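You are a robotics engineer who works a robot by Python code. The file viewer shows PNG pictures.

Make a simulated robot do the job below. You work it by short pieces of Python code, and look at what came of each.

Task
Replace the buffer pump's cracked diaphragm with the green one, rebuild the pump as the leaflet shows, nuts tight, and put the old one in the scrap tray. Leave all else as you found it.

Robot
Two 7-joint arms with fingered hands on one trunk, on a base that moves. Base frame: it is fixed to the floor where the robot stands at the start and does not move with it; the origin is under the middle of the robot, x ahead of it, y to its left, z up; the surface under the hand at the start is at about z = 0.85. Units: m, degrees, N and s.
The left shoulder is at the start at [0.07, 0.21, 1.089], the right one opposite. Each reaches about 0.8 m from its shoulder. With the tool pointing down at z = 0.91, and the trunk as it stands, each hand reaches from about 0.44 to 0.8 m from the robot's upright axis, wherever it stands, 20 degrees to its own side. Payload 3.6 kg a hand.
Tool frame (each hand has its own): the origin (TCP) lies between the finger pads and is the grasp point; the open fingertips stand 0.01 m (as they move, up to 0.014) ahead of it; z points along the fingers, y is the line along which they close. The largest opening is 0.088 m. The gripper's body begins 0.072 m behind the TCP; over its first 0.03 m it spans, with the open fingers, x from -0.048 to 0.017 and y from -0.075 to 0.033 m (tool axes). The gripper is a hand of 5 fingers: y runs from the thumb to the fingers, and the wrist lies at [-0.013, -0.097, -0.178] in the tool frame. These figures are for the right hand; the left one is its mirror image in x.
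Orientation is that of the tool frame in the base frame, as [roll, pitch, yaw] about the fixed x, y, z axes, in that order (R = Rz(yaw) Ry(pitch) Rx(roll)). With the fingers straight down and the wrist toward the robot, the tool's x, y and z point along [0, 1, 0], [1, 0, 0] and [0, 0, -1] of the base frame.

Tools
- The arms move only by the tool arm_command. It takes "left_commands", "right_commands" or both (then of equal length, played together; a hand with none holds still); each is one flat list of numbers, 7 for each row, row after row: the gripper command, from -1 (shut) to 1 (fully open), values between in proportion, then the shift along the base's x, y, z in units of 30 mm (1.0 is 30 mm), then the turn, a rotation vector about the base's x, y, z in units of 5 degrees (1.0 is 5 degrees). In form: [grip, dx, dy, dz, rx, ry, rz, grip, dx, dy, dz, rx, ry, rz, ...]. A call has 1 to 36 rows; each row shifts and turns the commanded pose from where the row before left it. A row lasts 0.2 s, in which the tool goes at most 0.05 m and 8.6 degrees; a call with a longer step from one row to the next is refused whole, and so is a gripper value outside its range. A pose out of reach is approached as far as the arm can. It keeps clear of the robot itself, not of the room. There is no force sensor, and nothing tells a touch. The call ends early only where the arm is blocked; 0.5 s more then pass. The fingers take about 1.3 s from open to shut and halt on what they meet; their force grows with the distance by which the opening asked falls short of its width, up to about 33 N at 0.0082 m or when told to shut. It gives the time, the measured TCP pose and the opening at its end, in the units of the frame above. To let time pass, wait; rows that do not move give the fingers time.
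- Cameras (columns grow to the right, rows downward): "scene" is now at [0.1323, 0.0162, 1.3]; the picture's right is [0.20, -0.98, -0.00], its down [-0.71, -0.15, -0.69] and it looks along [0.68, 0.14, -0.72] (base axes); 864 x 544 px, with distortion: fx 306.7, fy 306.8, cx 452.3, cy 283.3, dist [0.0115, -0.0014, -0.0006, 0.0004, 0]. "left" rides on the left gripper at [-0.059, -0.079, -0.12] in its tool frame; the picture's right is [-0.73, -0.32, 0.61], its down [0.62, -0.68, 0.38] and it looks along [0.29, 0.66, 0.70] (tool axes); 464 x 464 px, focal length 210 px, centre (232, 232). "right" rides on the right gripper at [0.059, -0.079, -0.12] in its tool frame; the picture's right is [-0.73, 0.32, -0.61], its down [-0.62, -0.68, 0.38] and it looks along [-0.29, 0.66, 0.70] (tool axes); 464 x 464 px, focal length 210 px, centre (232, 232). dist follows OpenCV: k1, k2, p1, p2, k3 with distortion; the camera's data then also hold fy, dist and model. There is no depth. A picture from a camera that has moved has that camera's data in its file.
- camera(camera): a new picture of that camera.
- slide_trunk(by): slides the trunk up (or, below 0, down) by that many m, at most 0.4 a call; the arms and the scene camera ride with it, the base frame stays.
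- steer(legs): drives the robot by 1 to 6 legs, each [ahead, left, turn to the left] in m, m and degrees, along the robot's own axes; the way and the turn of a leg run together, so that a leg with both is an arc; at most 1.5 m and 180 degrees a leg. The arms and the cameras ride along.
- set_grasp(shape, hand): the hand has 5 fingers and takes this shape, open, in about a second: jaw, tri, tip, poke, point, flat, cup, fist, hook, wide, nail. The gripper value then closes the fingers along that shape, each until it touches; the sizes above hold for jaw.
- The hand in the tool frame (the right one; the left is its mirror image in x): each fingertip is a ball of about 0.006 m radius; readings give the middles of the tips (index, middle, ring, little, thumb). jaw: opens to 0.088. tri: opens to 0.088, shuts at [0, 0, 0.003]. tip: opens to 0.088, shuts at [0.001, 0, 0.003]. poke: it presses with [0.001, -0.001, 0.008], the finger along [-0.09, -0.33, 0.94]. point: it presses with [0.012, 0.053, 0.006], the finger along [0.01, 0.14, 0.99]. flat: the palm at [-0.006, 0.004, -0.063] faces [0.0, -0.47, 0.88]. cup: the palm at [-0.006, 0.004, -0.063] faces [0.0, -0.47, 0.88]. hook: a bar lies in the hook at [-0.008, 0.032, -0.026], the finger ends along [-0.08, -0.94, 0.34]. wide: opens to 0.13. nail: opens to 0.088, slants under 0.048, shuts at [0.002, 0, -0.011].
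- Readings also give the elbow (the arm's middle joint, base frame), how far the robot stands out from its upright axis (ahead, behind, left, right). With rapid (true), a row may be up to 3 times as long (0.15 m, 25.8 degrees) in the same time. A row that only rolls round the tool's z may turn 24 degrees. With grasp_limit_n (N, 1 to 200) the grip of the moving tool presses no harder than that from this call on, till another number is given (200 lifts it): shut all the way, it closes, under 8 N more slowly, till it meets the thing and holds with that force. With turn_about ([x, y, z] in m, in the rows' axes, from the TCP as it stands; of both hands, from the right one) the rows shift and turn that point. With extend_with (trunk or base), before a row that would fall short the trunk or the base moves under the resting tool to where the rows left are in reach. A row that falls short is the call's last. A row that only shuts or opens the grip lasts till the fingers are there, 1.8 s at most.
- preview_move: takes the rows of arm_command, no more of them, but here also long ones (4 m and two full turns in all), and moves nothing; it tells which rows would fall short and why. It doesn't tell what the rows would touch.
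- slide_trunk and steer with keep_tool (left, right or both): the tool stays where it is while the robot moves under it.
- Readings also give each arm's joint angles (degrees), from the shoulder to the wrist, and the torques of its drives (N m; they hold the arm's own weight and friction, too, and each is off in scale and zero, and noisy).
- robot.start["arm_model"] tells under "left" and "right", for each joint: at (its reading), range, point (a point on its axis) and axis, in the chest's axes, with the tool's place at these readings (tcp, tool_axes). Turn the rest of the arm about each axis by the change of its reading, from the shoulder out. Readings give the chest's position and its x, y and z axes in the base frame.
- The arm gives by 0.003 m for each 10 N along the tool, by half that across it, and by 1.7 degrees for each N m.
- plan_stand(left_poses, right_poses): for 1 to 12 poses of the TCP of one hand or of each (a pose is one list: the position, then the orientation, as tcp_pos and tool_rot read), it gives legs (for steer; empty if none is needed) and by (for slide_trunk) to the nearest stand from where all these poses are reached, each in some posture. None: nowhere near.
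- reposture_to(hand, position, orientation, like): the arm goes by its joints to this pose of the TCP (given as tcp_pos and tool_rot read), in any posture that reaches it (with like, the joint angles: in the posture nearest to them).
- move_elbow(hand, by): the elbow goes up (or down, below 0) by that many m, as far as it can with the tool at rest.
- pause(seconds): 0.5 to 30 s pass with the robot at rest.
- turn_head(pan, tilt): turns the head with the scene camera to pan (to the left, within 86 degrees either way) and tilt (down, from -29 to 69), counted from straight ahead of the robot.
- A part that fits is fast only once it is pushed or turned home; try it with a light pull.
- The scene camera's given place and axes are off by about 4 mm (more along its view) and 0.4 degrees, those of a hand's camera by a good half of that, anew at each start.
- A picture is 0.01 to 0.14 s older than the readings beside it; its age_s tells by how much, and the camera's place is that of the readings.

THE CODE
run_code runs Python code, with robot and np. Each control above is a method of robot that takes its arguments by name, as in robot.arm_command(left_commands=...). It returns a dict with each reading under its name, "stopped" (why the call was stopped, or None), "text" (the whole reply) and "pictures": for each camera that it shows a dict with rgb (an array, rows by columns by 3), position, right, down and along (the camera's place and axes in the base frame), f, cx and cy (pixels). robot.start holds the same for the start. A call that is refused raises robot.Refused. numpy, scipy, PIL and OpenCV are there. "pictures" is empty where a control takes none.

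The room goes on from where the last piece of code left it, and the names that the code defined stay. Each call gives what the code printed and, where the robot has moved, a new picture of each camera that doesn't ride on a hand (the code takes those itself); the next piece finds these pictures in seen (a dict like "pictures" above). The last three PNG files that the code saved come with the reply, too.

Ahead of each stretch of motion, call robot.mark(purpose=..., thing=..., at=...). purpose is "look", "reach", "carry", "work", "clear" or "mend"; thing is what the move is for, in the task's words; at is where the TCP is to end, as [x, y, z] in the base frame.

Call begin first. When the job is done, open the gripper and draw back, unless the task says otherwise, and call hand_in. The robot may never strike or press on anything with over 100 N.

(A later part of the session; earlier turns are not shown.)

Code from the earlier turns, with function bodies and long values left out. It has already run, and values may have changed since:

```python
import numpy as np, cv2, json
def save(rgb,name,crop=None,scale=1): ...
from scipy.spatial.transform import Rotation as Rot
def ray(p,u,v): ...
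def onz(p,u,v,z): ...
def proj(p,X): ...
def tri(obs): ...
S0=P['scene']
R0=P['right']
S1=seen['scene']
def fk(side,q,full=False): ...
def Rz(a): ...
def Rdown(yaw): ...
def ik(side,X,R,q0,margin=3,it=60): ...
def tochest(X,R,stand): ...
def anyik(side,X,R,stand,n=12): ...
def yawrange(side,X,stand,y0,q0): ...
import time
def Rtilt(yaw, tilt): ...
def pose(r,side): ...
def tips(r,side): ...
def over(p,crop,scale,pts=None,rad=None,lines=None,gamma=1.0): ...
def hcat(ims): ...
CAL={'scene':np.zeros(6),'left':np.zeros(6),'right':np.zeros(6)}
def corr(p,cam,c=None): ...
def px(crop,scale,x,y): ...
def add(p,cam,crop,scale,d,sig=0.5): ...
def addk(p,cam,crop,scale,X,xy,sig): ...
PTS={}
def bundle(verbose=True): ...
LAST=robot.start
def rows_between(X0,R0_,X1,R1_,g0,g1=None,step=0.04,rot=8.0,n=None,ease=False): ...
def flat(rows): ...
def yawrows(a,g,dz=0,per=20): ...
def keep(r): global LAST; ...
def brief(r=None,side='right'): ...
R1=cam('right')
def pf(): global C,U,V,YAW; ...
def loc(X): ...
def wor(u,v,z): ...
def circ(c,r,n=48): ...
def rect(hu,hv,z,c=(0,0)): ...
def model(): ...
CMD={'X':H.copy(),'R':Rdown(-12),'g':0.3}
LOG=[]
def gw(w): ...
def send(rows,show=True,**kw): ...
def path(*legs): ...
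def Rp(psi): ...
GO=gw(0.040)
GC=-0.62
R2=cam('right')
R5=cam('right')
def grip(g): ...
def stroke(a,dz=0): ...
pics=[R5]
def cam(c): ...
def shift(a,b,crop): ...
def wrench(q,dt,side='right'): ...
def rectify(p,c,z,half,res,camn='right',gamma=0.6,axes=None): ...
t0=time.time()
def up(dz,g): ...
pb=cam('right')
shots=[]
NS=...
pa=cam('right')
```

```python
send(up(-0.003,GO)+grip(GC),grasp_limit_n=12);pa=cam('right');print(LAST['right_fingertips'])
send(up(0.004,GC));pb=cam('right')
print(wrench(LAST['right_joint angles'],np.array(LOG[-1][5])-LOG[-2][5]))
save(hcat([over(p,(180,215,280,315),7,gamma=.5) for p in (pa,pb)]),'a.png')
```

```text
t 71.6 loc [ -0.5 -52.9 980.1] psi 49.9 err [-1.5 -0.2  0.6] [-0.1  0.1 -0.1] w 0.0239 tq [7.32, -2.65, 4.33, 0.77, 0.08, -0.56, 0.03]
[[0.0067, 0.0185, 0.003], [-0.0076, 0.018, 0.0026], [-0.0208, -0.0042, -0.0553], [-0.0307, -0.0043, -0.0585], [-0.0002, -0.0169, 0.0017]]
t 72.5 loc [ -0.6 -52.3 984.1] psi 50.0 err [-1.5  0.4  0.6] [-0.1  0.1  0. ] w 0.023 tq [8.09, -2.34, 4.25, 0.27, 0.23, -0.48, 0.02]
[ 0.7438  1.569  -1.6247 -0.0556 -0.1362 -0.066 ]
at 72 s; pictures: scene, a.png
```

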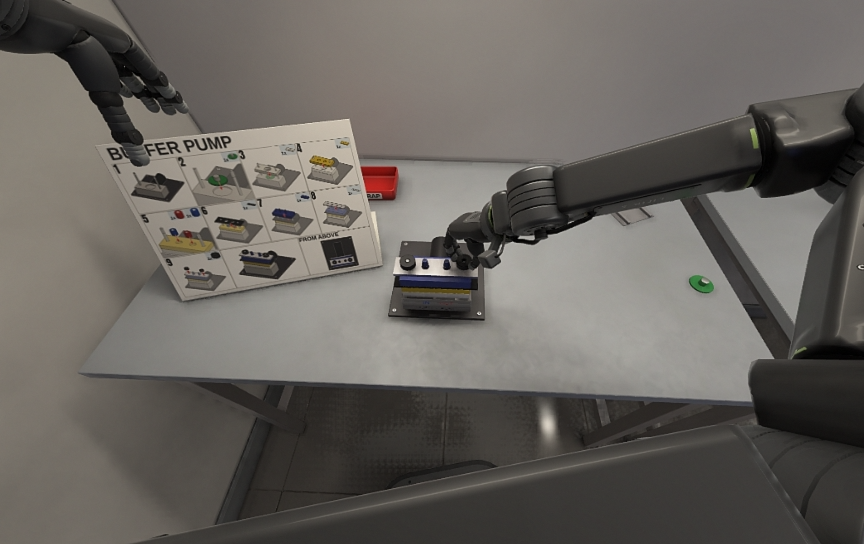

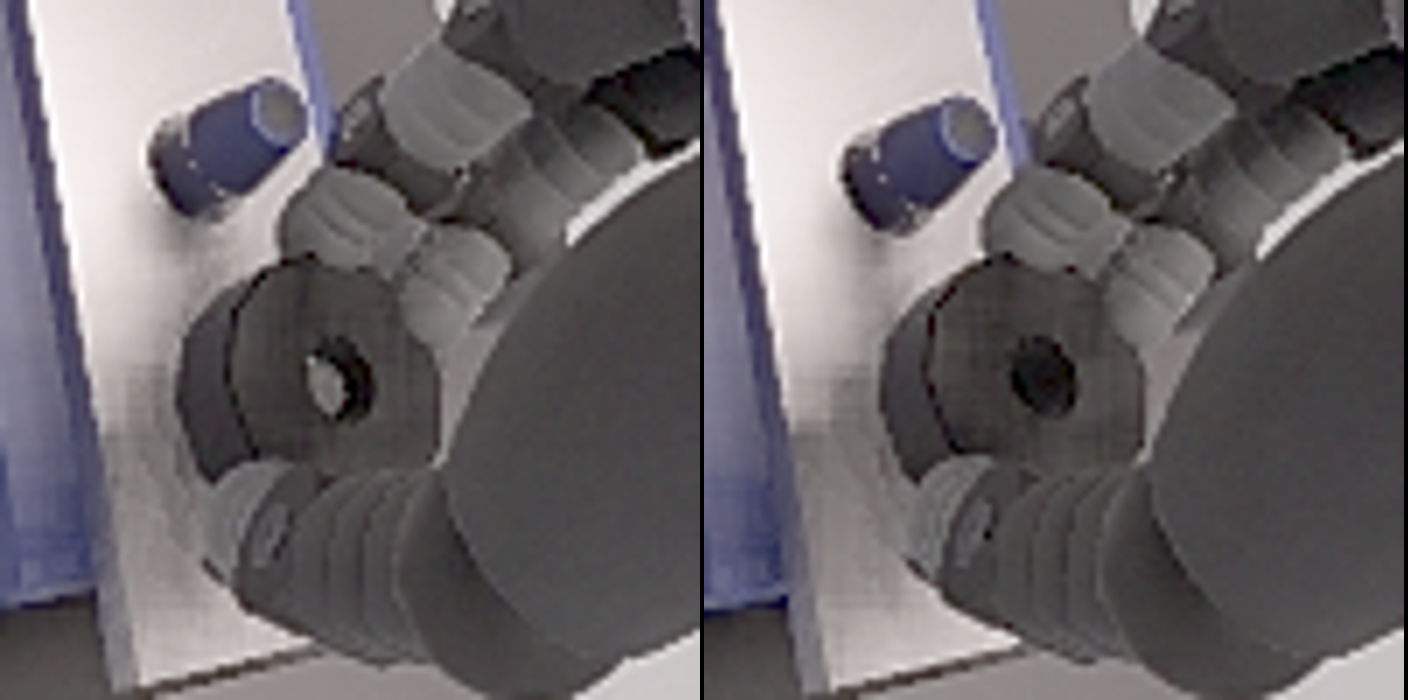

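```python
NUTREF={'R':pa}
robot.mark(purpose='carry',thing='right nut',at=wor(0.10,-0.18,0.868).tolist())
send(up(0.008,GC)*2+up(0.014,GC));R6=cam('right');print(LAST['right_fingertips'])
save(over(R6,(110,170,290,370),6,gamma=.6),'a.png')
save(hcat([over(R1,(60,85,200,190),5,gamma=.8),over(R5,(200,130,320,200),6,gamma=.8)]),'b.png')
```

```text
t 73.7 loc [  -1.8  -52.8 1014.9] psi 50.0 err [-2.8  0.1  1.4] [-0.1  0.1  0. ] w 0.0231 tq [8.07, -1.79, 4.48, -0.53, -0.18, -0.2, 0.0]
[[0.0067, 0.0185, 0.003], [-0.0076, 0.018, 0.0026], [-0.0208, -0.0042, -0.0553], [-0.0307, -0.0042, -0.059], [-0.0002, -0.0169, 0.0017]]
at 74 s; pictures: scene, a.png, b.png
```

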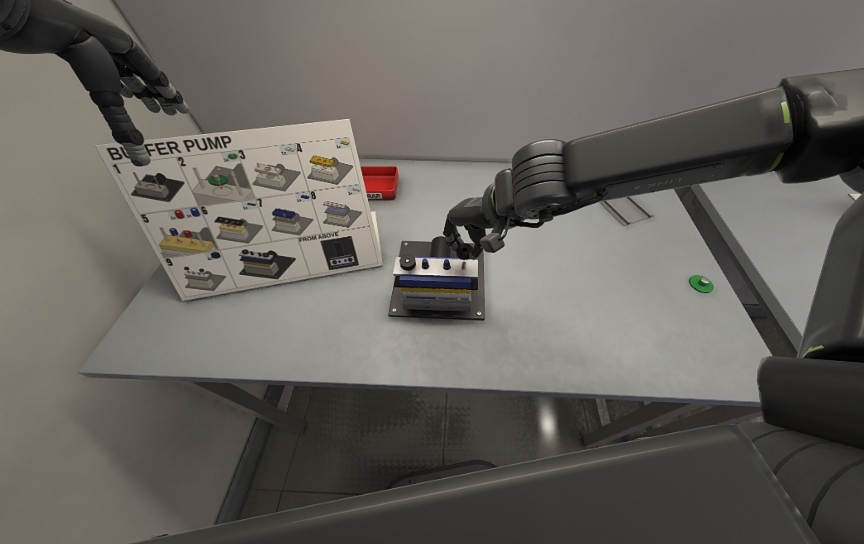

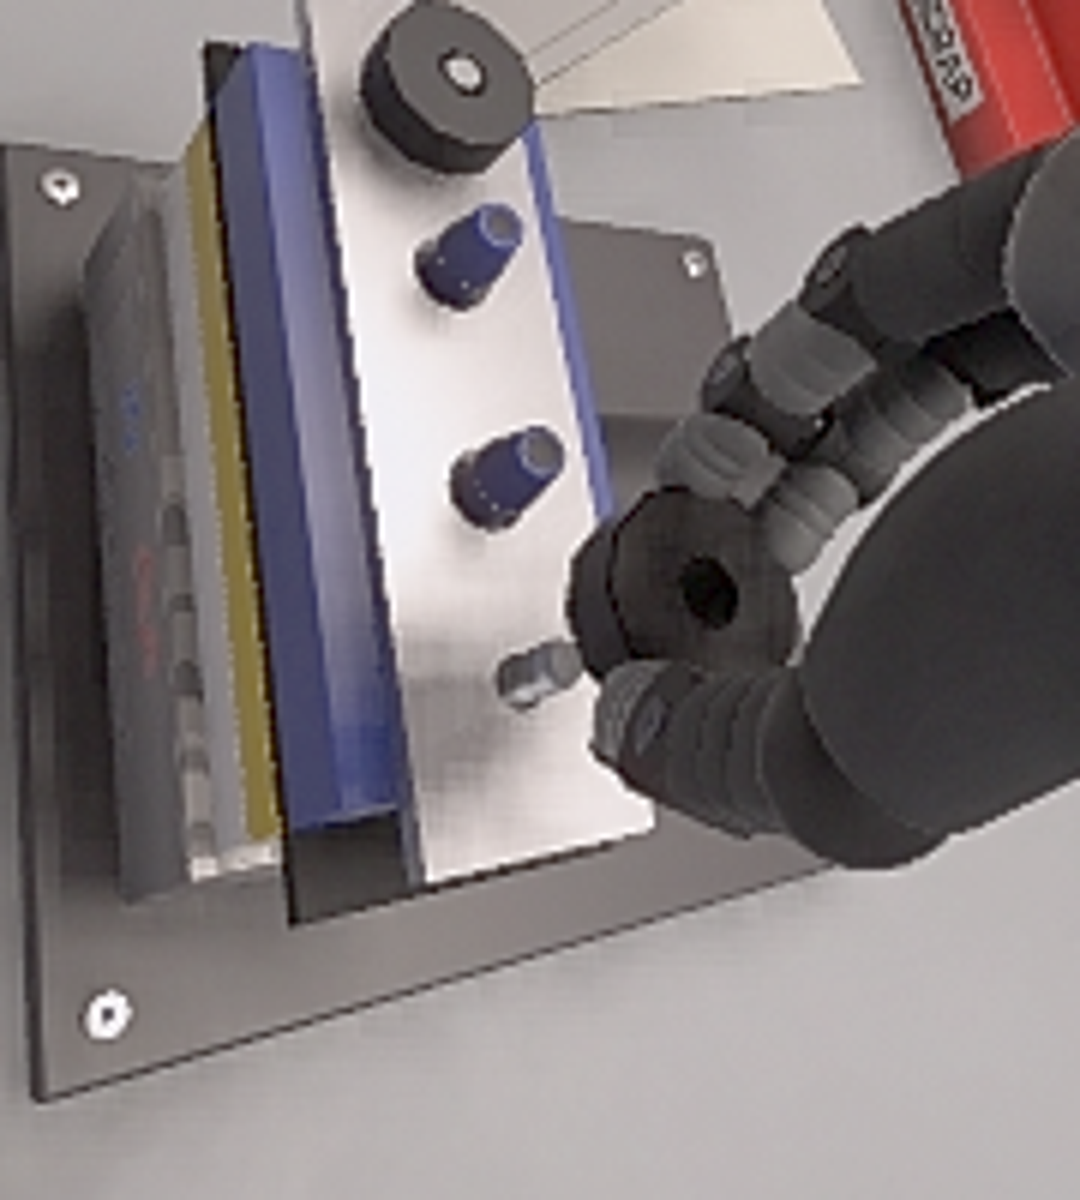

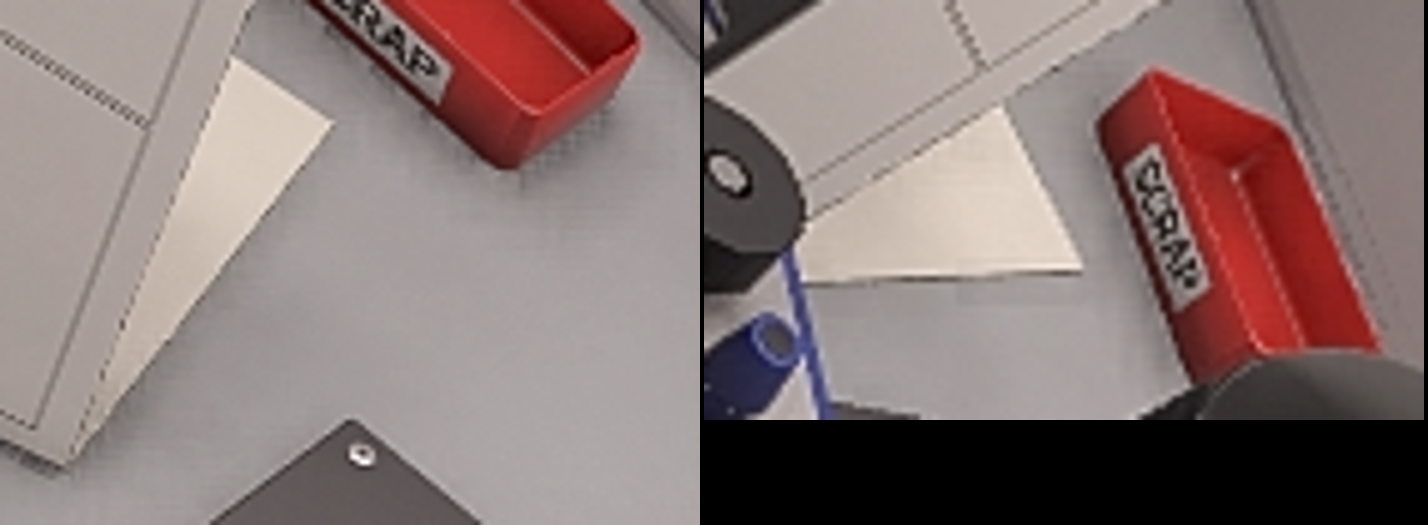

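```python
add(R6,'right',(110,170),6,dict(FL=(60,186),FR=(107,1014),BL=(694,263),sL=(463,72),nL=(499,227),nR=(539,452),cFR=(424,880),cBR=(653,828),gFR=(293,924),bFR=(339,812),leaf=(861,81)),0.8)
add(R2,'right',(60,140),4.5,dict(BR=(366,182),sR=(748,579),nR=(612,664),nL=(338,824)),0.7)
add(R5,'right',(0,0),2,dict(FL=(249,371),FR=(270,677),BL=(474,408),sL=(407,317),sR=(455,538)),0.8)
add(R5,'right',(200,130),6,dict(leaf=(1082-704,268)),0.7)
add(R1,'right',(60,85),5,dict(leaf=(334,123)))
add(R0,'right',(0,0),2,dict(leaf=(93,133)),0.7)
add(S1,'scene',(0,125),4,dict(leaf=(749,535)),0.7)
add(S0,'scene',(235,90),5,dict(leaf=(1101,655)),0.7)
Cold=C.copy()
bundle(False);print(CAL);pf();print(C,YAW)
for n in sorted(PTS): print(n,loc(PTS[n])*1000)
print('plate corner',loc(onz(corr(R6,'right'),*px((110,170),6,47,1097),0.86)))
E=np.array([l[2] for l in LOG]);print(E[[0,-4,-3,-2,-1]].mean(0))
```

```text
{'scene': array([ 0.0042, -0.0009, -0.004 ,  0.0098,  0.0022, -0.004 ]), 'left': array([ 0.0014,  0.0038,  0.0048,  0.0012, -0.0034, -0.0004]), 'right': array([-0.0004,  0.0002, -0.0073,  0.0001, -0.0011,  0.002 ])}
[0.4799 0.0117 0.9771] -11.609103056496256
BL [148.8824  86.9884 860.449 ]
BR [147.8045 -88.8752 860.0586]
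FL [-37.3713  88.0003 861.4528]
FR [-37.9124 -87.3442 859.33  ]
bFL [-26.9472  66.3285 954.3459]
bFR [-28.622  -66.1182 954.7676]
cBL [ 20.8402  77.9316 960.7653]
cBR [ 21.0323 -78.3857 959.8156]
cFL [-19.7912  77.1566 963.4897]
cFR [-19.633  -77.6497 959.2671]
gFL [-28.0266  79.526  934.6031]
gFR [-27.817  -79.5705 932.0227]
hFL [-31.9927  70.1501 899.2367]
hFR [-33.2184 -68.6899 899.0279]
leaf [267.4511 184.0822 854.2842]
nL [  0.6127  19.7566 978.9378]
nR [  0.1132 -20.0329 979.2477]
sL [  0.      51.721  977.5287]
sR [ -0.     -51.721  976.6097]
yFL [-28.9442  64.8409 918.2737]
plate corner [-0.0486 -0.0987  0.86  ]
[-0.0016  0.0002  0.0009]
at 74 s; pictures: none, as the robot has not moved
```

```python
from scipy.interpolate import PchipInterpolator
OFF=np.array([-0.0014,0.0003,0.0009])
def flow(wps,R1=None,g=None,vmax=0.04,v0=0.015,v1=0.008,acc=0.012,rspan=(0,1),gspan=(0,1),rot=8.0):
    """smooth rows through waypoints (command coordinates), slow at both ends"""
    Pn=np.array([CMD['X']]+[np.array(w,float) for w in wps]);d=np.r_[0,np.cumsum(np.linalg.norm(np.diff(Pn,axis=0),axis=1))]
    f=PchipInterpolator(d,Pn);t=np.linspace(0,d[-1],600);Q=f(t);sl=np.r_[0,np.cumsum(np.linalg.norm(np.diff(Q,axis=0),axis=1))];Ltot=sl[-1]
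    R0_=CMD['R'];R1=R0_ if R1 is None else R1;rv=Rot.from_matrix(R1@R0_.T).as_rotvec();ang=np.degrees(np.linalg.norm(rv))
    g0=CMD['g'];g=g0 if g is None else g
    v=np.minimum(vmax,np.minimum(np.sqrt(v0**2+2*acc*sl),np.sqrt(v1**2+2*acc*(Ltot-sl))))
    T=np.r_[0,np.cumsum(np.diff(sl)/((v[1:]+v[:-1])/2))]
    n=int(max(np.ceil(T[-1]),np.ceil(ang/rot/(rspan[1]-rspan[0]))))
    ts=np.linspace(0,1,n+1);Xs=np.stack([np.interp(ts*T[-1],T,Q[:,k]) for k in range(3)],1)
    fr=np.clip((ts-rspan[0])/(rspan[1]-rspan[0]),0,1);fg=np.clip((ts-gspan[0])/(gspan[1]-gspan[0]),0,1)
    return [[g0+(g-g0)*fg[i+1],*((Xs[i+1]-Xs[i])/0.03),*(np.degrees(rv)*(fr[i+1]-fr[i])/5)] for i in range(n)]
def W(u,v,z): return wor(u,v,z)-OFF
def pre(rows):
    t=robot.preview_move(right_commands=flat(rows[:36]))['text'].split('\n')[0]
    if 'every row' not in t: print(t);raise RuntimeError('preview')
    return rows
send(pre(flow([W(0.04,-0.12,1.0),W(0.10,-0.175,0.92),W(0.105,-0.18,0.876)])))
send(up(-0.004,GC));send(up(-0.004,GC));pa=cam('right')
print(wrench(LAST['right_joint angles'],np.array(LOG[-1][5])-LOG[-2][5]))
save(over(pa,(170,210,290,330),7,gamma=.6),'a.png')
```

```text
right hand would fall short: row 6 (row 6: joint 7 at its end (1 is at the shoulder); short by 0.012 m and 1.0 degrees; another posture of the arm reaches the last pose; with extend_with the robot looks for a place from which the rows are in reach)
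Traceback (most recent call last):
  File "code27", line 21, in <module>
    send(pre(flow([W(0.04,-0.12,1.0),W(0.10,-0.175,0.92),W(0.105,-0.18,0.876)])))
         ~~~^^^^^^^^^^^^^^^^^^^^^^^^^^^^^^^^^^^^^^^^^^^^^^^^^^^^^^^^^^^^^^^^^^^^
  File "code27", line 19, in pre
    if 'every row' not in t: print(t);raise RuntimeError('preview')
                                      ^^^^^^^^^^^^^^^^^^^^^^^^^^^^^
RuntimeError: preview
at 74 s; pictures: scene
```

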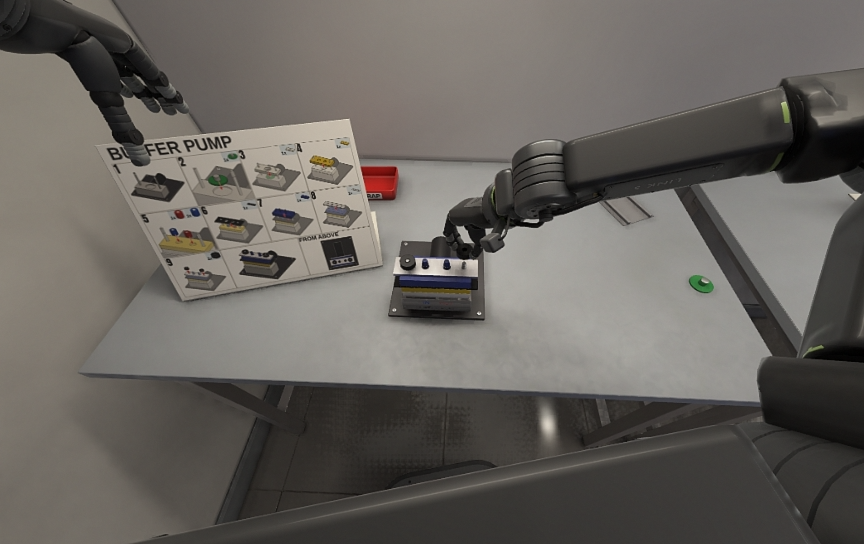

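```python
send(pre(flow([W(0.04,-0.12,1.0),W(0.10,-0.175,0.92),W(0.105,-0.18,0.876)],R1=Rp(0),rspan=(0,0.8))))
send(up(-0.004,GC));send(up(-0.004,GC));pa=cam('right')
print(wrench(LAST['right_joint angles'],np.array(LOG[-1][5])-LOG[-2][5]))
save(over(pa,(170,210,290,330),7,gamma=.6),'a.png')
```

```text
t 75.9 loc [ 103.  -180.4  875.3] psi -0.1 err [-3.4  0.3  0.2] [-0.2  0.  -0.1] w 0.0228 tq [8.26, -0.84, 4.43, 0.27, -0.58, 0.06, 0.02]
t 76.4 loc [ 105.7 -180.2  870.6] psi -0.1 err [-0.7 -0.1 -0.5] [-0.2  0.  -0.1] w 0.0228 tq [8.43, -0.72, 4.16, 0.52, -0.56, 0.0, 0.03]
t 77.1 loc [ 104.1 -179.8  867.6] psi -0.1 err [-2.2  0.7  0.5] [-0.2  0.  -0.1] w 0.0228 tq [8.28, -0.75, 4.31, 0.54, -0.58, 0.02, 0.0]
[ 0.142   0.0584 -0.2617  0.0182 -0.0027 -0.0205]
at 77 s; pictures: scene, a.png
```

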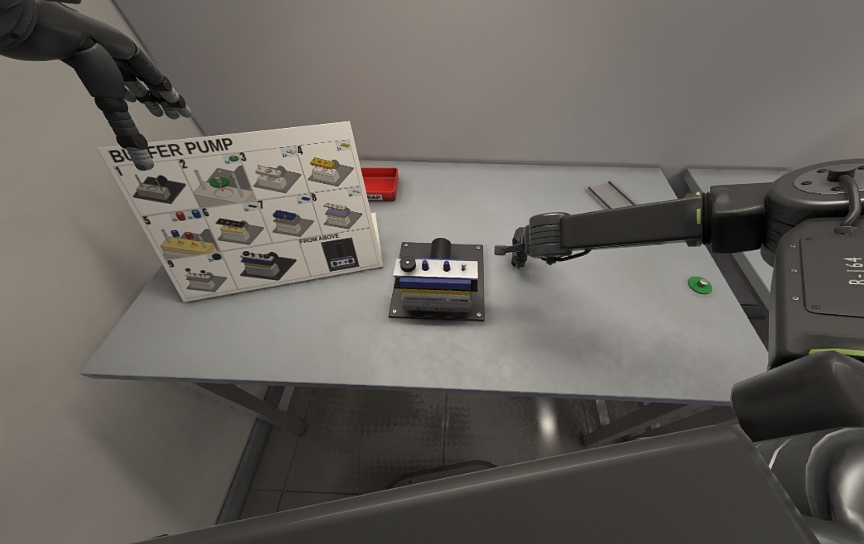

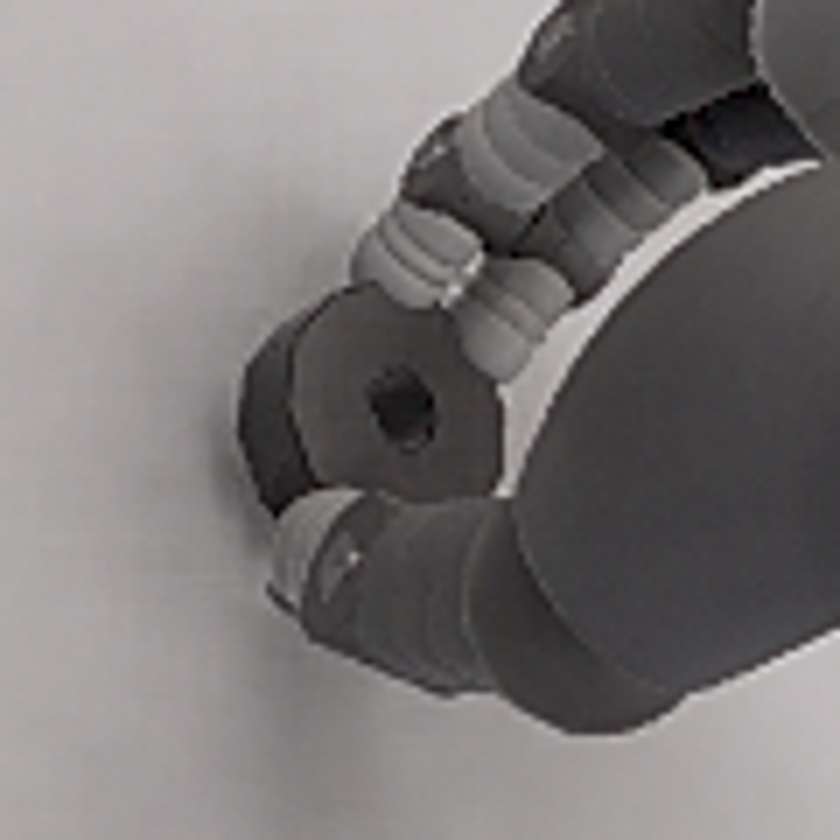

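```python
def touchdown(g,step=0.002,nmax=3,thr=1.8):
    base=np.mean([l[5] for l in LOG[-2:]],0)
    for i in range(nmax):
        send(up(-step,g));w=wrench(LAST['right_joint angles'],np.array(LOG[-1][5])-base);print('  F',w[:3])
        if w[2]>thr: return True
    return False
print(touchdown(GC));pb=cam('right')
save(hcat([over(p,(190,230,270,320),8,gamma=.6) for p in (pa,pb)]),'a.png')
```

```text
t 77.6 loc [ 104.7 -180.1  867.1] psi 0.0 err [-1.7  0.3  2. ] [-0.2  0.   0. ] w 0.0228 tq [8.39, -0.62, 4.2, 0.31, -0.6, 0.02, 0.02]
  F [-0.5225  0.1713  0.3949]
t 78.3 loc [ 105.4 -179.6  864. ] psi 0.0 err [-0.9  0.6  0.9] [-0.2 -0.1  0. ] w 0.0228 tq [7.21, -0.82, 3.67, 0.38, -0.09, -0.1, -0.04]
  F [ 1.081  -0.175   1.7462]
t 78.6 loc [ 105.5 -179.5  863.8] psi 0.0 err [-0.8  0.7  2.7] [-0.2 -0.2  0. ] w 0.0229 tq [6.51, -0.97, 3.31, 0.44, -0.02, -0.12, 0.04]
  F [ 0.5199 -0.6076  3.4625]
True
at 79 s; pictures: scene, a.png
```

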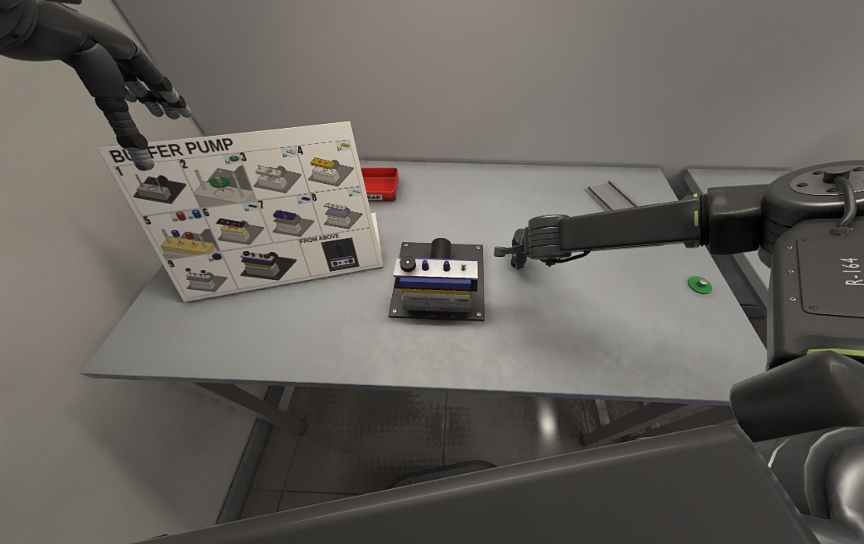

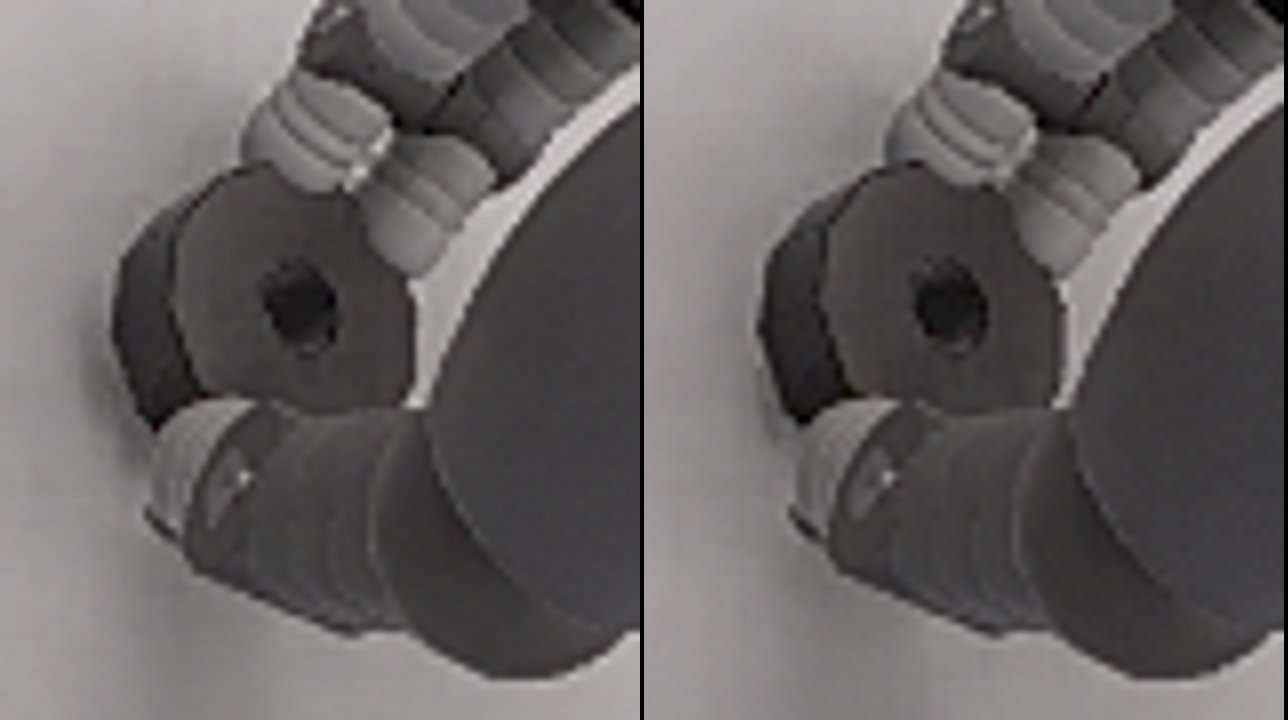

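```python
NUTPOS={'R':np.array([*CMD['X'][:2],0.8643])}
robot.mark(purpose='clear',thing='right nut',at=(CMD['X']+[0,0,0.04]).tolist())
send(grip(GO));NUTREF['Rtable']=cam('right')
robot.mark(purpose='reach',thing='left nut',at=wor(0,0.0517,0.9745).tolist())
x=CMD['X']
NL=W(0,0.0517,0.9745)
rows=flow([x+[0,0,0.04],W(0.07,-0.13,0.99),W(0.015,0.0,1.02),NL+[0,0,0.028],NL+[0,0,0.015],NL],R1=Rp(-48),rspan=(0.2,0.85))
send(pre(rows));pa=cam('right');print(LAST['right_joint angles'])
c=corr(pa,'right')
save(over(c,(140,190,330,360),6,pts=tips(LAST,'right')[[0,1,4]],rad=0.006,lines=[circ(wor(0,v,0.977),0.0145) for v in (.0517,)],gamma=.7),'a.png')
```

```text
t 80.2 loc [ 103.8 -179.   862. ] psi 0.1 err [-2.4  1.5  0.9] [-0.2 -0.1  0.1] w 0.0401 tq [8.5, -0.07, 3.86, 0.47, -0.45, 0.04, -0.03]
t 84.0 loc [ -1.2  51.6 972.5] psi -47.8 err [-2.6  0.4 -1.1] [0.1 0.1 0.2] w 0.0401 tq [9.46, 2.08, 2.65, -1.77, -0.36, 0.33, -0.05]
[116.2, -7.8, -130.3, 90.7, -81.7, 80.2, -33.0]
at 84 s; pictures: scene, a.png
```

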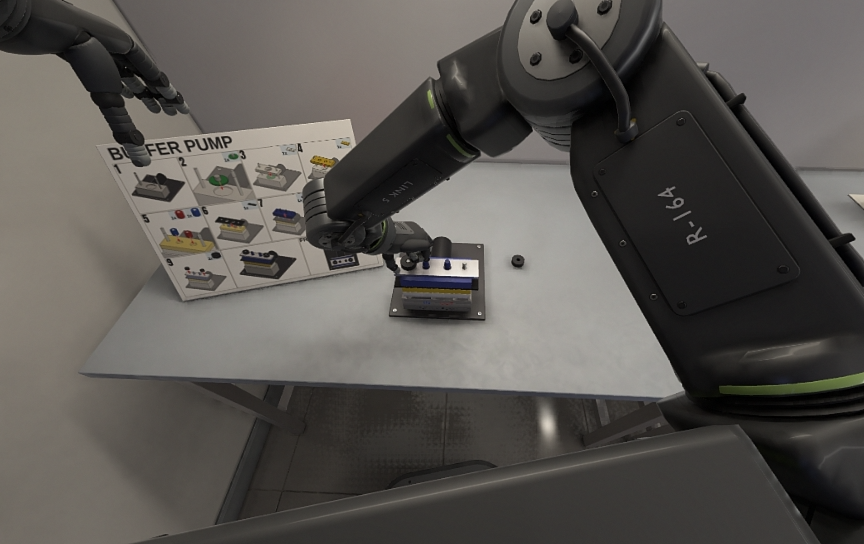

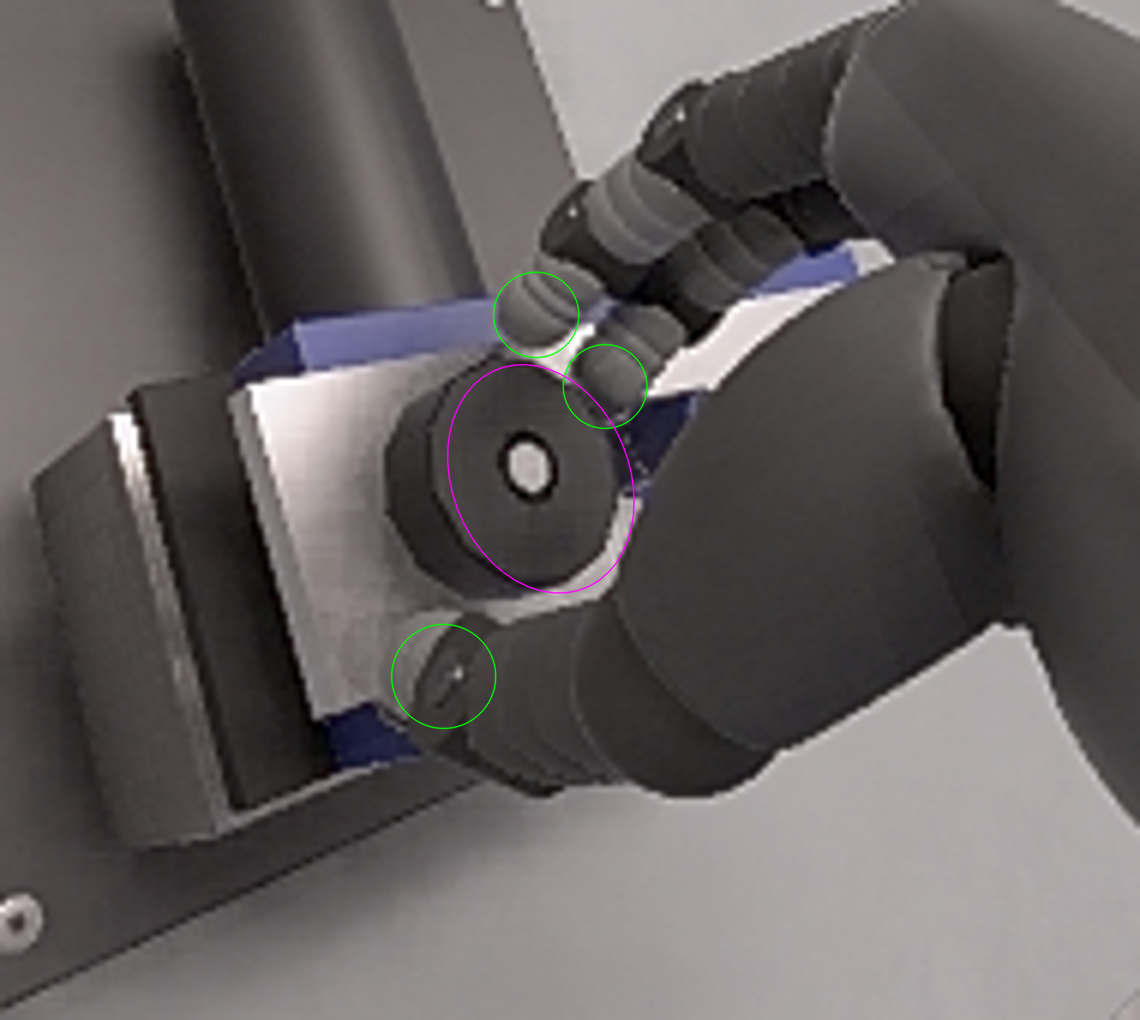

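```python
RL0=pa
robot.mark(purpose='work',thing='left nut',at=wor(0,0.0517,0.975).tolist())
pre(yawrows(110,GC,per=22))
send(grip(GC)+yawrows(22,GC,per=11)+yawrows(88,GC,per=22),grasp_limit_n=25);shots=[cam('right')]
send(stroke(110)*3,grasp_limit_n=12);shots.append(cam('right'))
save(hcat([over(p,(190,230,270,310),8,gamma=.5) for p in shots]),'a.png')
```

```text
t 86.8 loc [  1.5  49.6 974.7] psi 62.2 err [-0.4 -2.1  1.1] [ 0.  -0.4  0.2] w 0.0214 tq [9.13, -0.52, 4.6, 0.22, 0.27, -0.68, 0.05]
t 100.6 loc [  1.   50.5 975. ] psi 62.3 err [-0.7 -1.1  1.4] [-0.1 -0.   0.3] w 0.0218 tq [9.19, -0.28, 4.04, 0.18, 0.22, -0.4, 0.04]
at 101 s; pictures: scene, a.png
```

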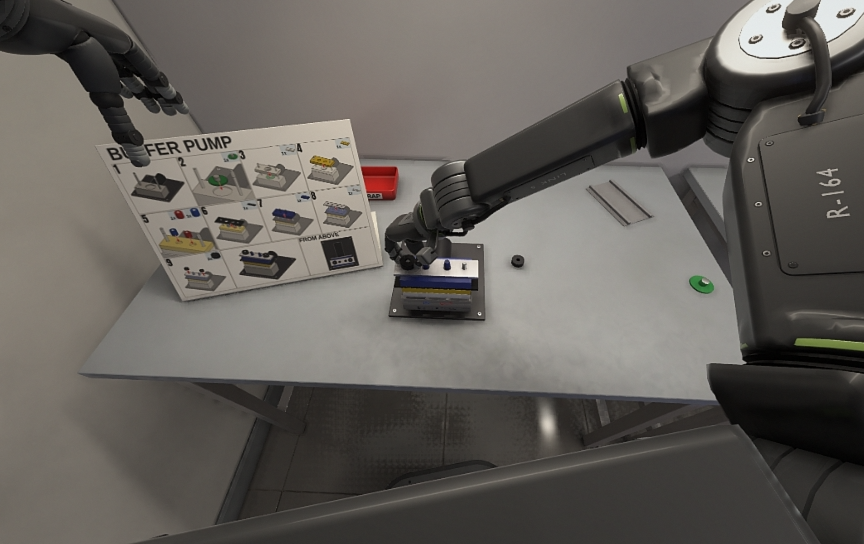

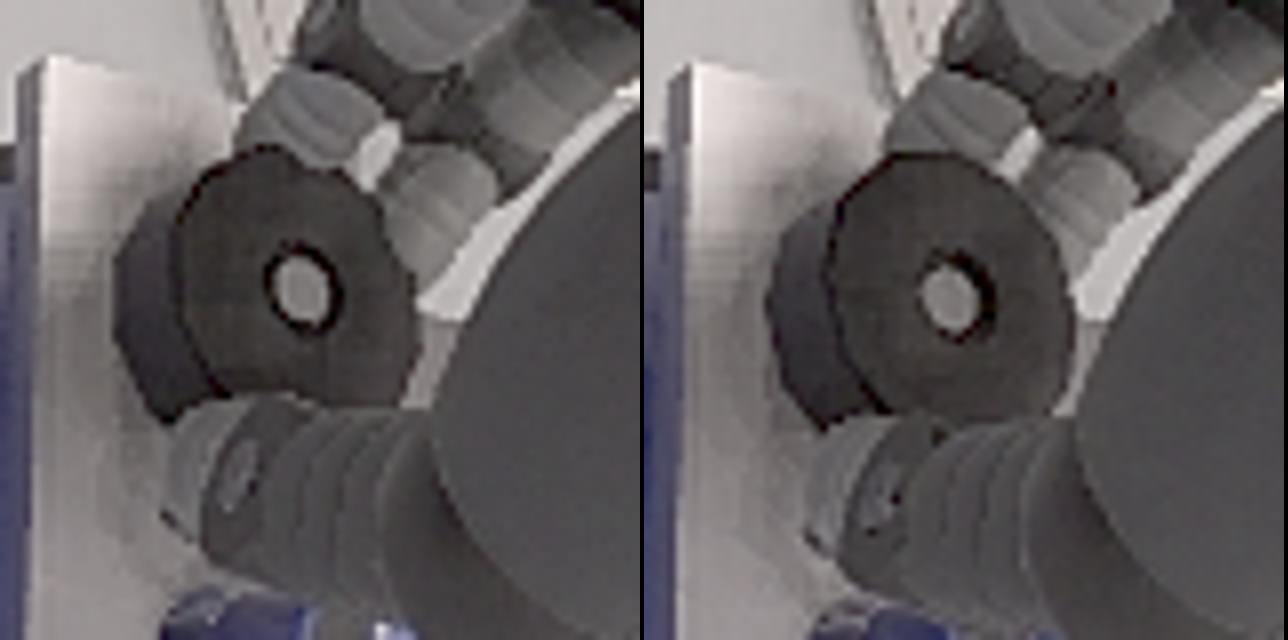

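```python
def stroke(a,dz=0):
    return grip(GO)+(up(dz,GO) if dz else [])+yawrows(-a,GO,per=22)+grip(GC)+yawrows(a,GC,per=22)
send(stroke(110,0.002)+stroke(110))
send(stroke(110)+stroke(110,0.0015))
send(stroke(110)+stroke(110));pa=cam('right')
send(up(0.004,GC));pb=cam('right')
print(wrench(LAST['right_joint angles'],np.array(LOG[-1][5])-LOG[-2][5]))
save(hcat([over(p,(190,230,270,310),8,gamma=.5) for p in (pa,pb)]),'a.png')
```

```text
t 109.9 loc [  2.1  49.7 977.5] psi 62.3 err [ 0.3 -2.1  1.9] [-0.1 -0.2  0.3] w 0.021 tq [9.37, -0.93, 4.36, 0.39, 0.37, -0.52, 0.01]
t 119.5 loc [ -0.1  51.3 978.4] psi 62.0 err [-1.6 -0.1  1.3] [-0.1 -0.1  0. ] w 0.0232 tq [8.65, -0.29, 3.39, -0.51, 0.01, -0.07, -0.03]
t 128.7 loc [ -0.4  51.  978.9] psi 62.2 err [-1.9 -0.3  1.8] [-0.3 -0.   0.2] w 0.0241 tq [8.84, 0.05, 4.04, -0.76, -0.05, -0.32, -0.01]
t 129.4 loc [ -0.1  51.2 978.9] psi 62.1 err [-1.6 -0.2 -2.2] [-0.2  0.2  0.1] w 0.0241 tq [11.89, 1.22, 5.88, -1.47, -0.52, -0.44, -0.03]
[-1.1784  0.9854 -6.1182  0.0294  0.1669  0.065 ]
at 129 s; pictures: scene, a.png
```

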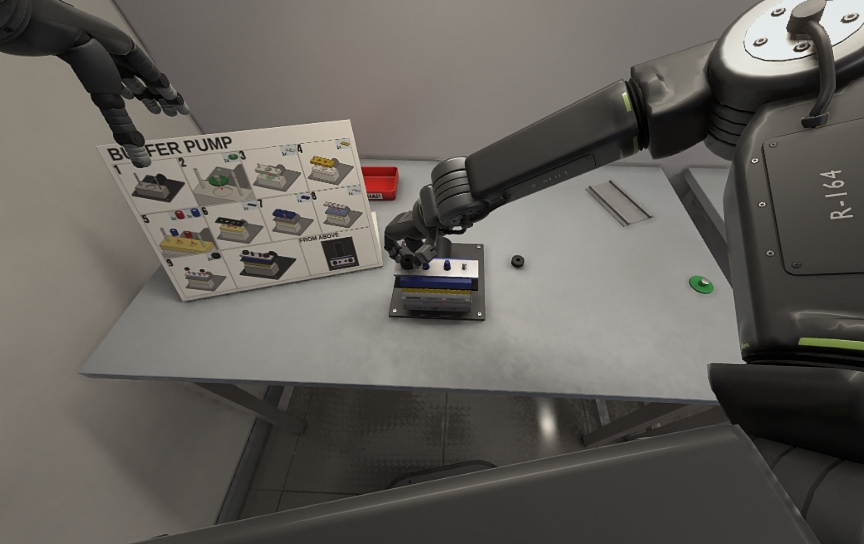

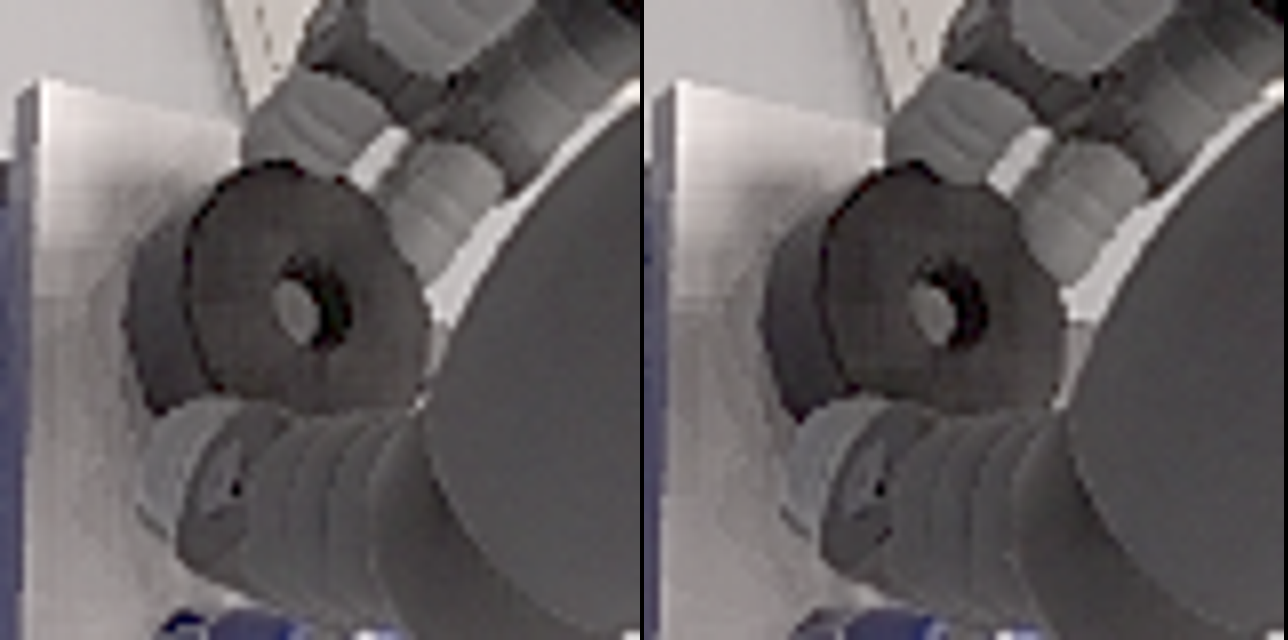

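```python
send(stroke(110,-0.0035)+stroke(110));pa=cam('right')
send(up(0.004,GC));pb=cam('right')
print(wrench(LAST['right_joint angles'],np.array(LOG[-1][5])-LOG[-2][5]))
save(hcat([over(p,(190,230,270,310),8,gamma=.5) for p in (pa,pb)]),'a.png')
```

```text
t 138.7 loc [  0.7  52.7 978.3] psi 62.0 err [-0.5  1.1  0.7] [-0.3 -0.2  0. ] w 0.0231 tq [9.11, 0.33, 3.68, -0.69, 0.09, -0.17, 0.01]
t 139.4 loc [  0.6  51.1 982.6] psi 62.0 err [-0.9 -0.4  1. ] [-0.3 -0.   0. ] w 0.0228 tq [9.71, 0.45, 3.7, -0.6, 0.0, -0.03, -0.05]
[ 0.3333  1.1111 -1.1698  0.0351  0.0547 -0.0126]
at 139 s; pictures: scene, a.png
```

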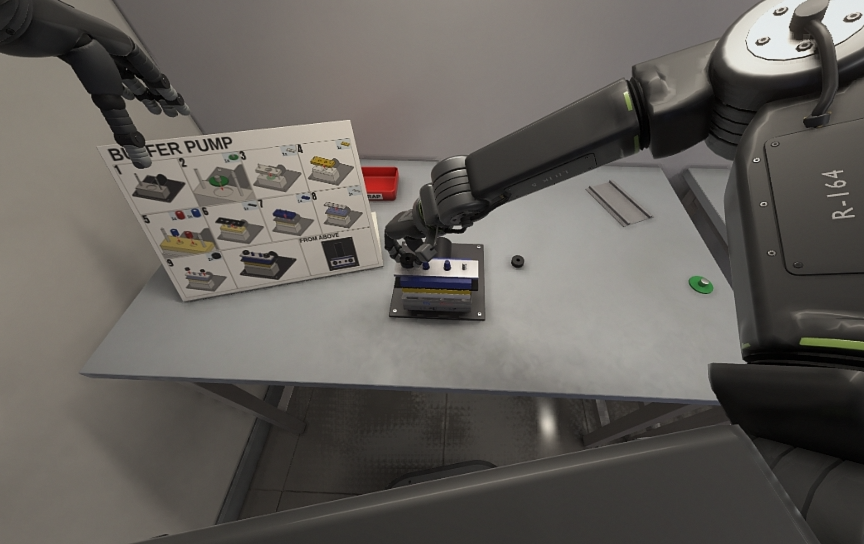

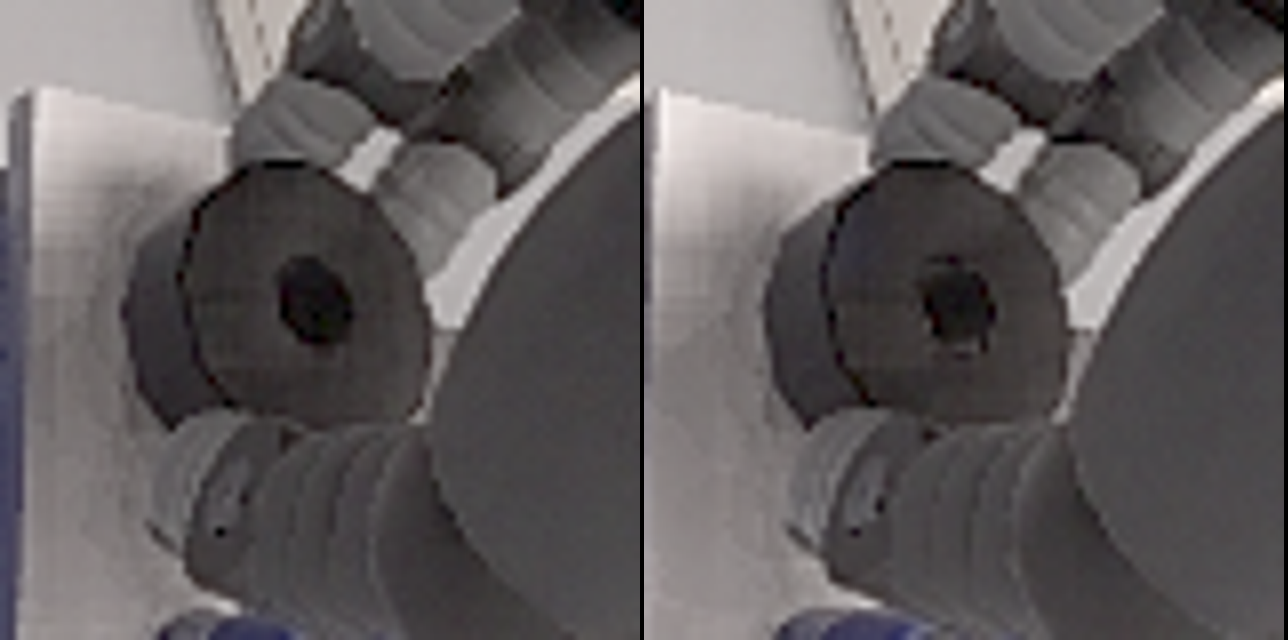

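```python
NUTREF['L']=pa
robot.mark(purpose='carry',thing='left nut',at=wor(0.105,-0.255,0.863).tolist())
x=CMD['X']
rows=flow([x+[0,0,0.012],x+[0,0,0.025],W(0.02,-0.02,1.03),W(0.07,-0.16,0.99),W(0.10,-0.25,0.91),W(0.105,-0.255,0.869)],R1=Rp(0),rspan=(0.2,0.8),v0=0.008)
send(pre(rows));send(up(-0.004,GC))
print(touchdown(GC));pb=cam('right')
save(over(pb,(100,150,330,330),5,gamma=.6),'a.png')
```

```text
t 143.3 loc [ 105.3 -255.3  868.5] psi 0.3 err [-1.1 -0.   0.4] [0.2 0.2 0.3] w 0.0223 tq [7.05, -1.08, 4.49, 0.77, -0.42, 0.04, 0.04]
t 144.0 loc [ 105.4 -256.4  865. ] psi 0.3 err [-1.2 -1.1  0.9] [0.2 0.2 0.3] w 0.0223 tq [7.35, -0.74, 4.47, 0.39, -0.54, -0.07, 0.01]
t 144.6 loc [ 105.9 -255.7  864. ] psi 0.3 err [-0.6 -0.5  1.9] [0.2 0.2 0.3] w 0.0223 tq [7.34, -0.45, 4.21, 0.24, -0.5, -0.09, 0.04]
  F [-0.9661  0.3132  1.1206]
t 145.0 loc [ 106.2 -256.3  862.8] psi 0.3 err [-0.5 -1.2  2.7] [0.2 0.2 0.3] w 0.023 tq [6.77, -0.69, 3.79, 0.49, -0.35, -0.07, 0.01]
  F [-0.1348  0.0363  1.7438]
t 145.4 loc [ 105.5 -255.   860.3] psi 0.3 err [-0.9  0.2  2.2] [ 0.2 -0.   0.3] w 0.0236 tq [5.11, -0.3, 2.79, 0.98, 0.22, 0.02, -0.03]
  F [ 3.362  -0.1618  2.3737]
True
at 145 s; pictures: scene, a.png
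```

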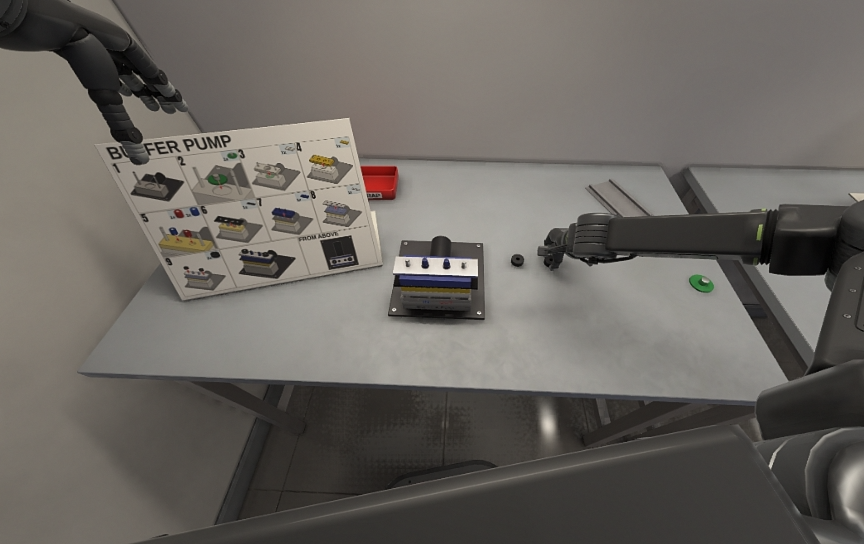

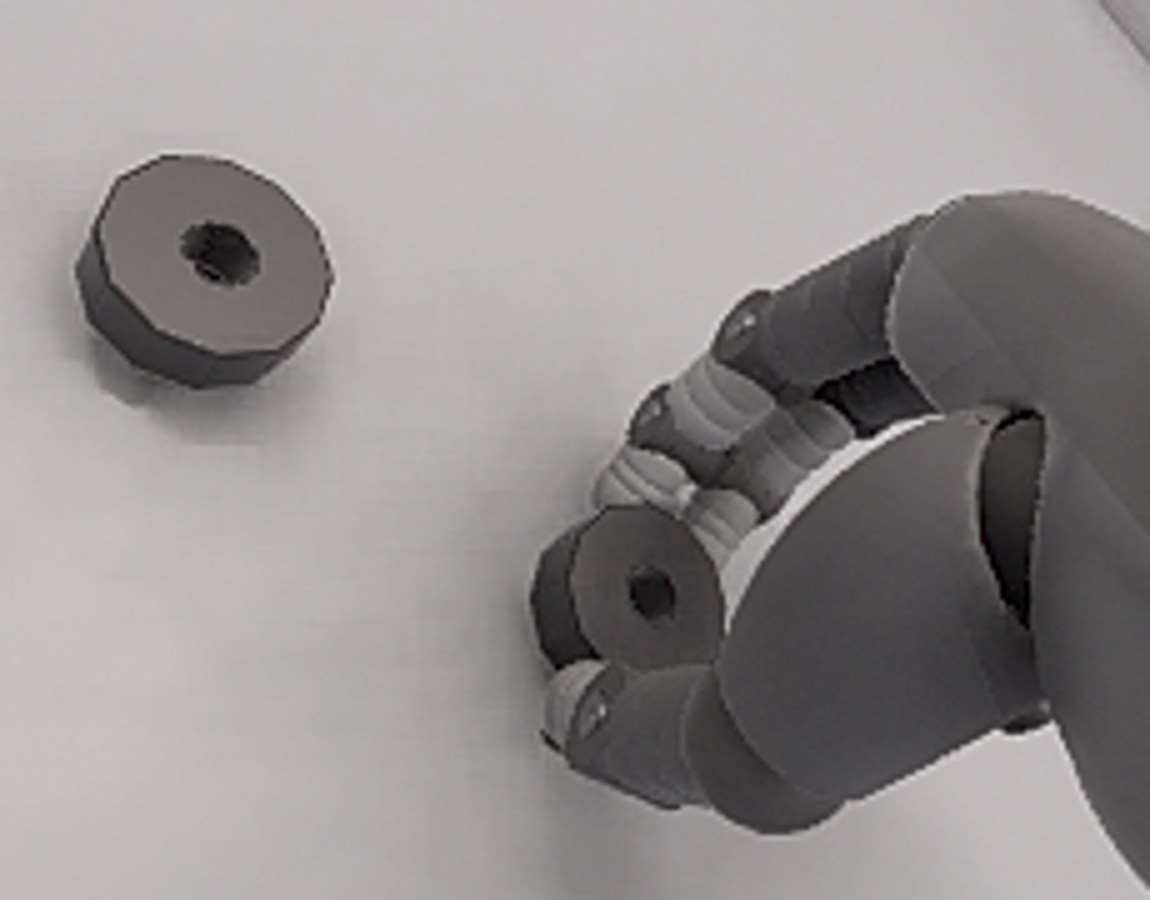

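```python
NUTPOS['L']=np.array([*CMD['X'][:2],0.8625])
robot.mark(purpose='clear',thing='left nut',at=(CMD['X']+[0,0,0.05]).tolist())
send(grip(GO));NUTREF['Ltable']=cam('right')
x=CMD['X']
robot.mark(purpose='reach',thing='blue cover with steel strap',at=wor(0,0.004,0.948).tolist())
send(pre(flow([x+[0,0,0.04],W(0.07,-0.2,0.98),W(0.01,-0.05,1.02),W(0,0.004,1.005)],g=gw(0.075),gspan=(0.3,1),v1=0.015)))
keep(robot.set_grasp(shape='jaw',hand='right'));CMD['g']=1
brief();print(LAST['right_fingertips'])
RA0=cam('right');save(over(RA0,(20,130,330,420),4,gamma=.7),'a.png')
```

```text
t 147.1 loc [ 104.8 -255.9  859.7] psi 0.4 err [-1.7 -0.5  1.6] [ 0.1 -0.   0.4] w 0.039 tq [6.04, -0.56, 3.71, 0.49, -0.08, -0.03, 0.02]
t 150.6 loc [  -1.4    5.  1006.7] psi 0.2 err [-2.6  1.5  2.6] [0.1 0.1 0.2] w 0.0762 tq [8.44, 0.45, 3.59, -0.77, -0.63, 0.15, 0.01]
t 151.5 right [0.4795, 0.0167, 1.0066] [-179.9, -0.1, 78.6] w 0.0875 q [116.6, 19.5, -122.6, 118.6, -115.6, 70.9, -63.5] tq [8.92, 0.08, 3.7, -0.52, -0.56, 0.2, 0.01]
[[0.0049, 0.049, 0.0016], [-0.0088, 0.0496, 0.0037], [-0.0233, 0.0419, 0.0022], [-0.0367, 0.0396, -0.0118], [0.0005, -0.0506, 0.0008]]
at 151 s; pictures: scene, a.png
```

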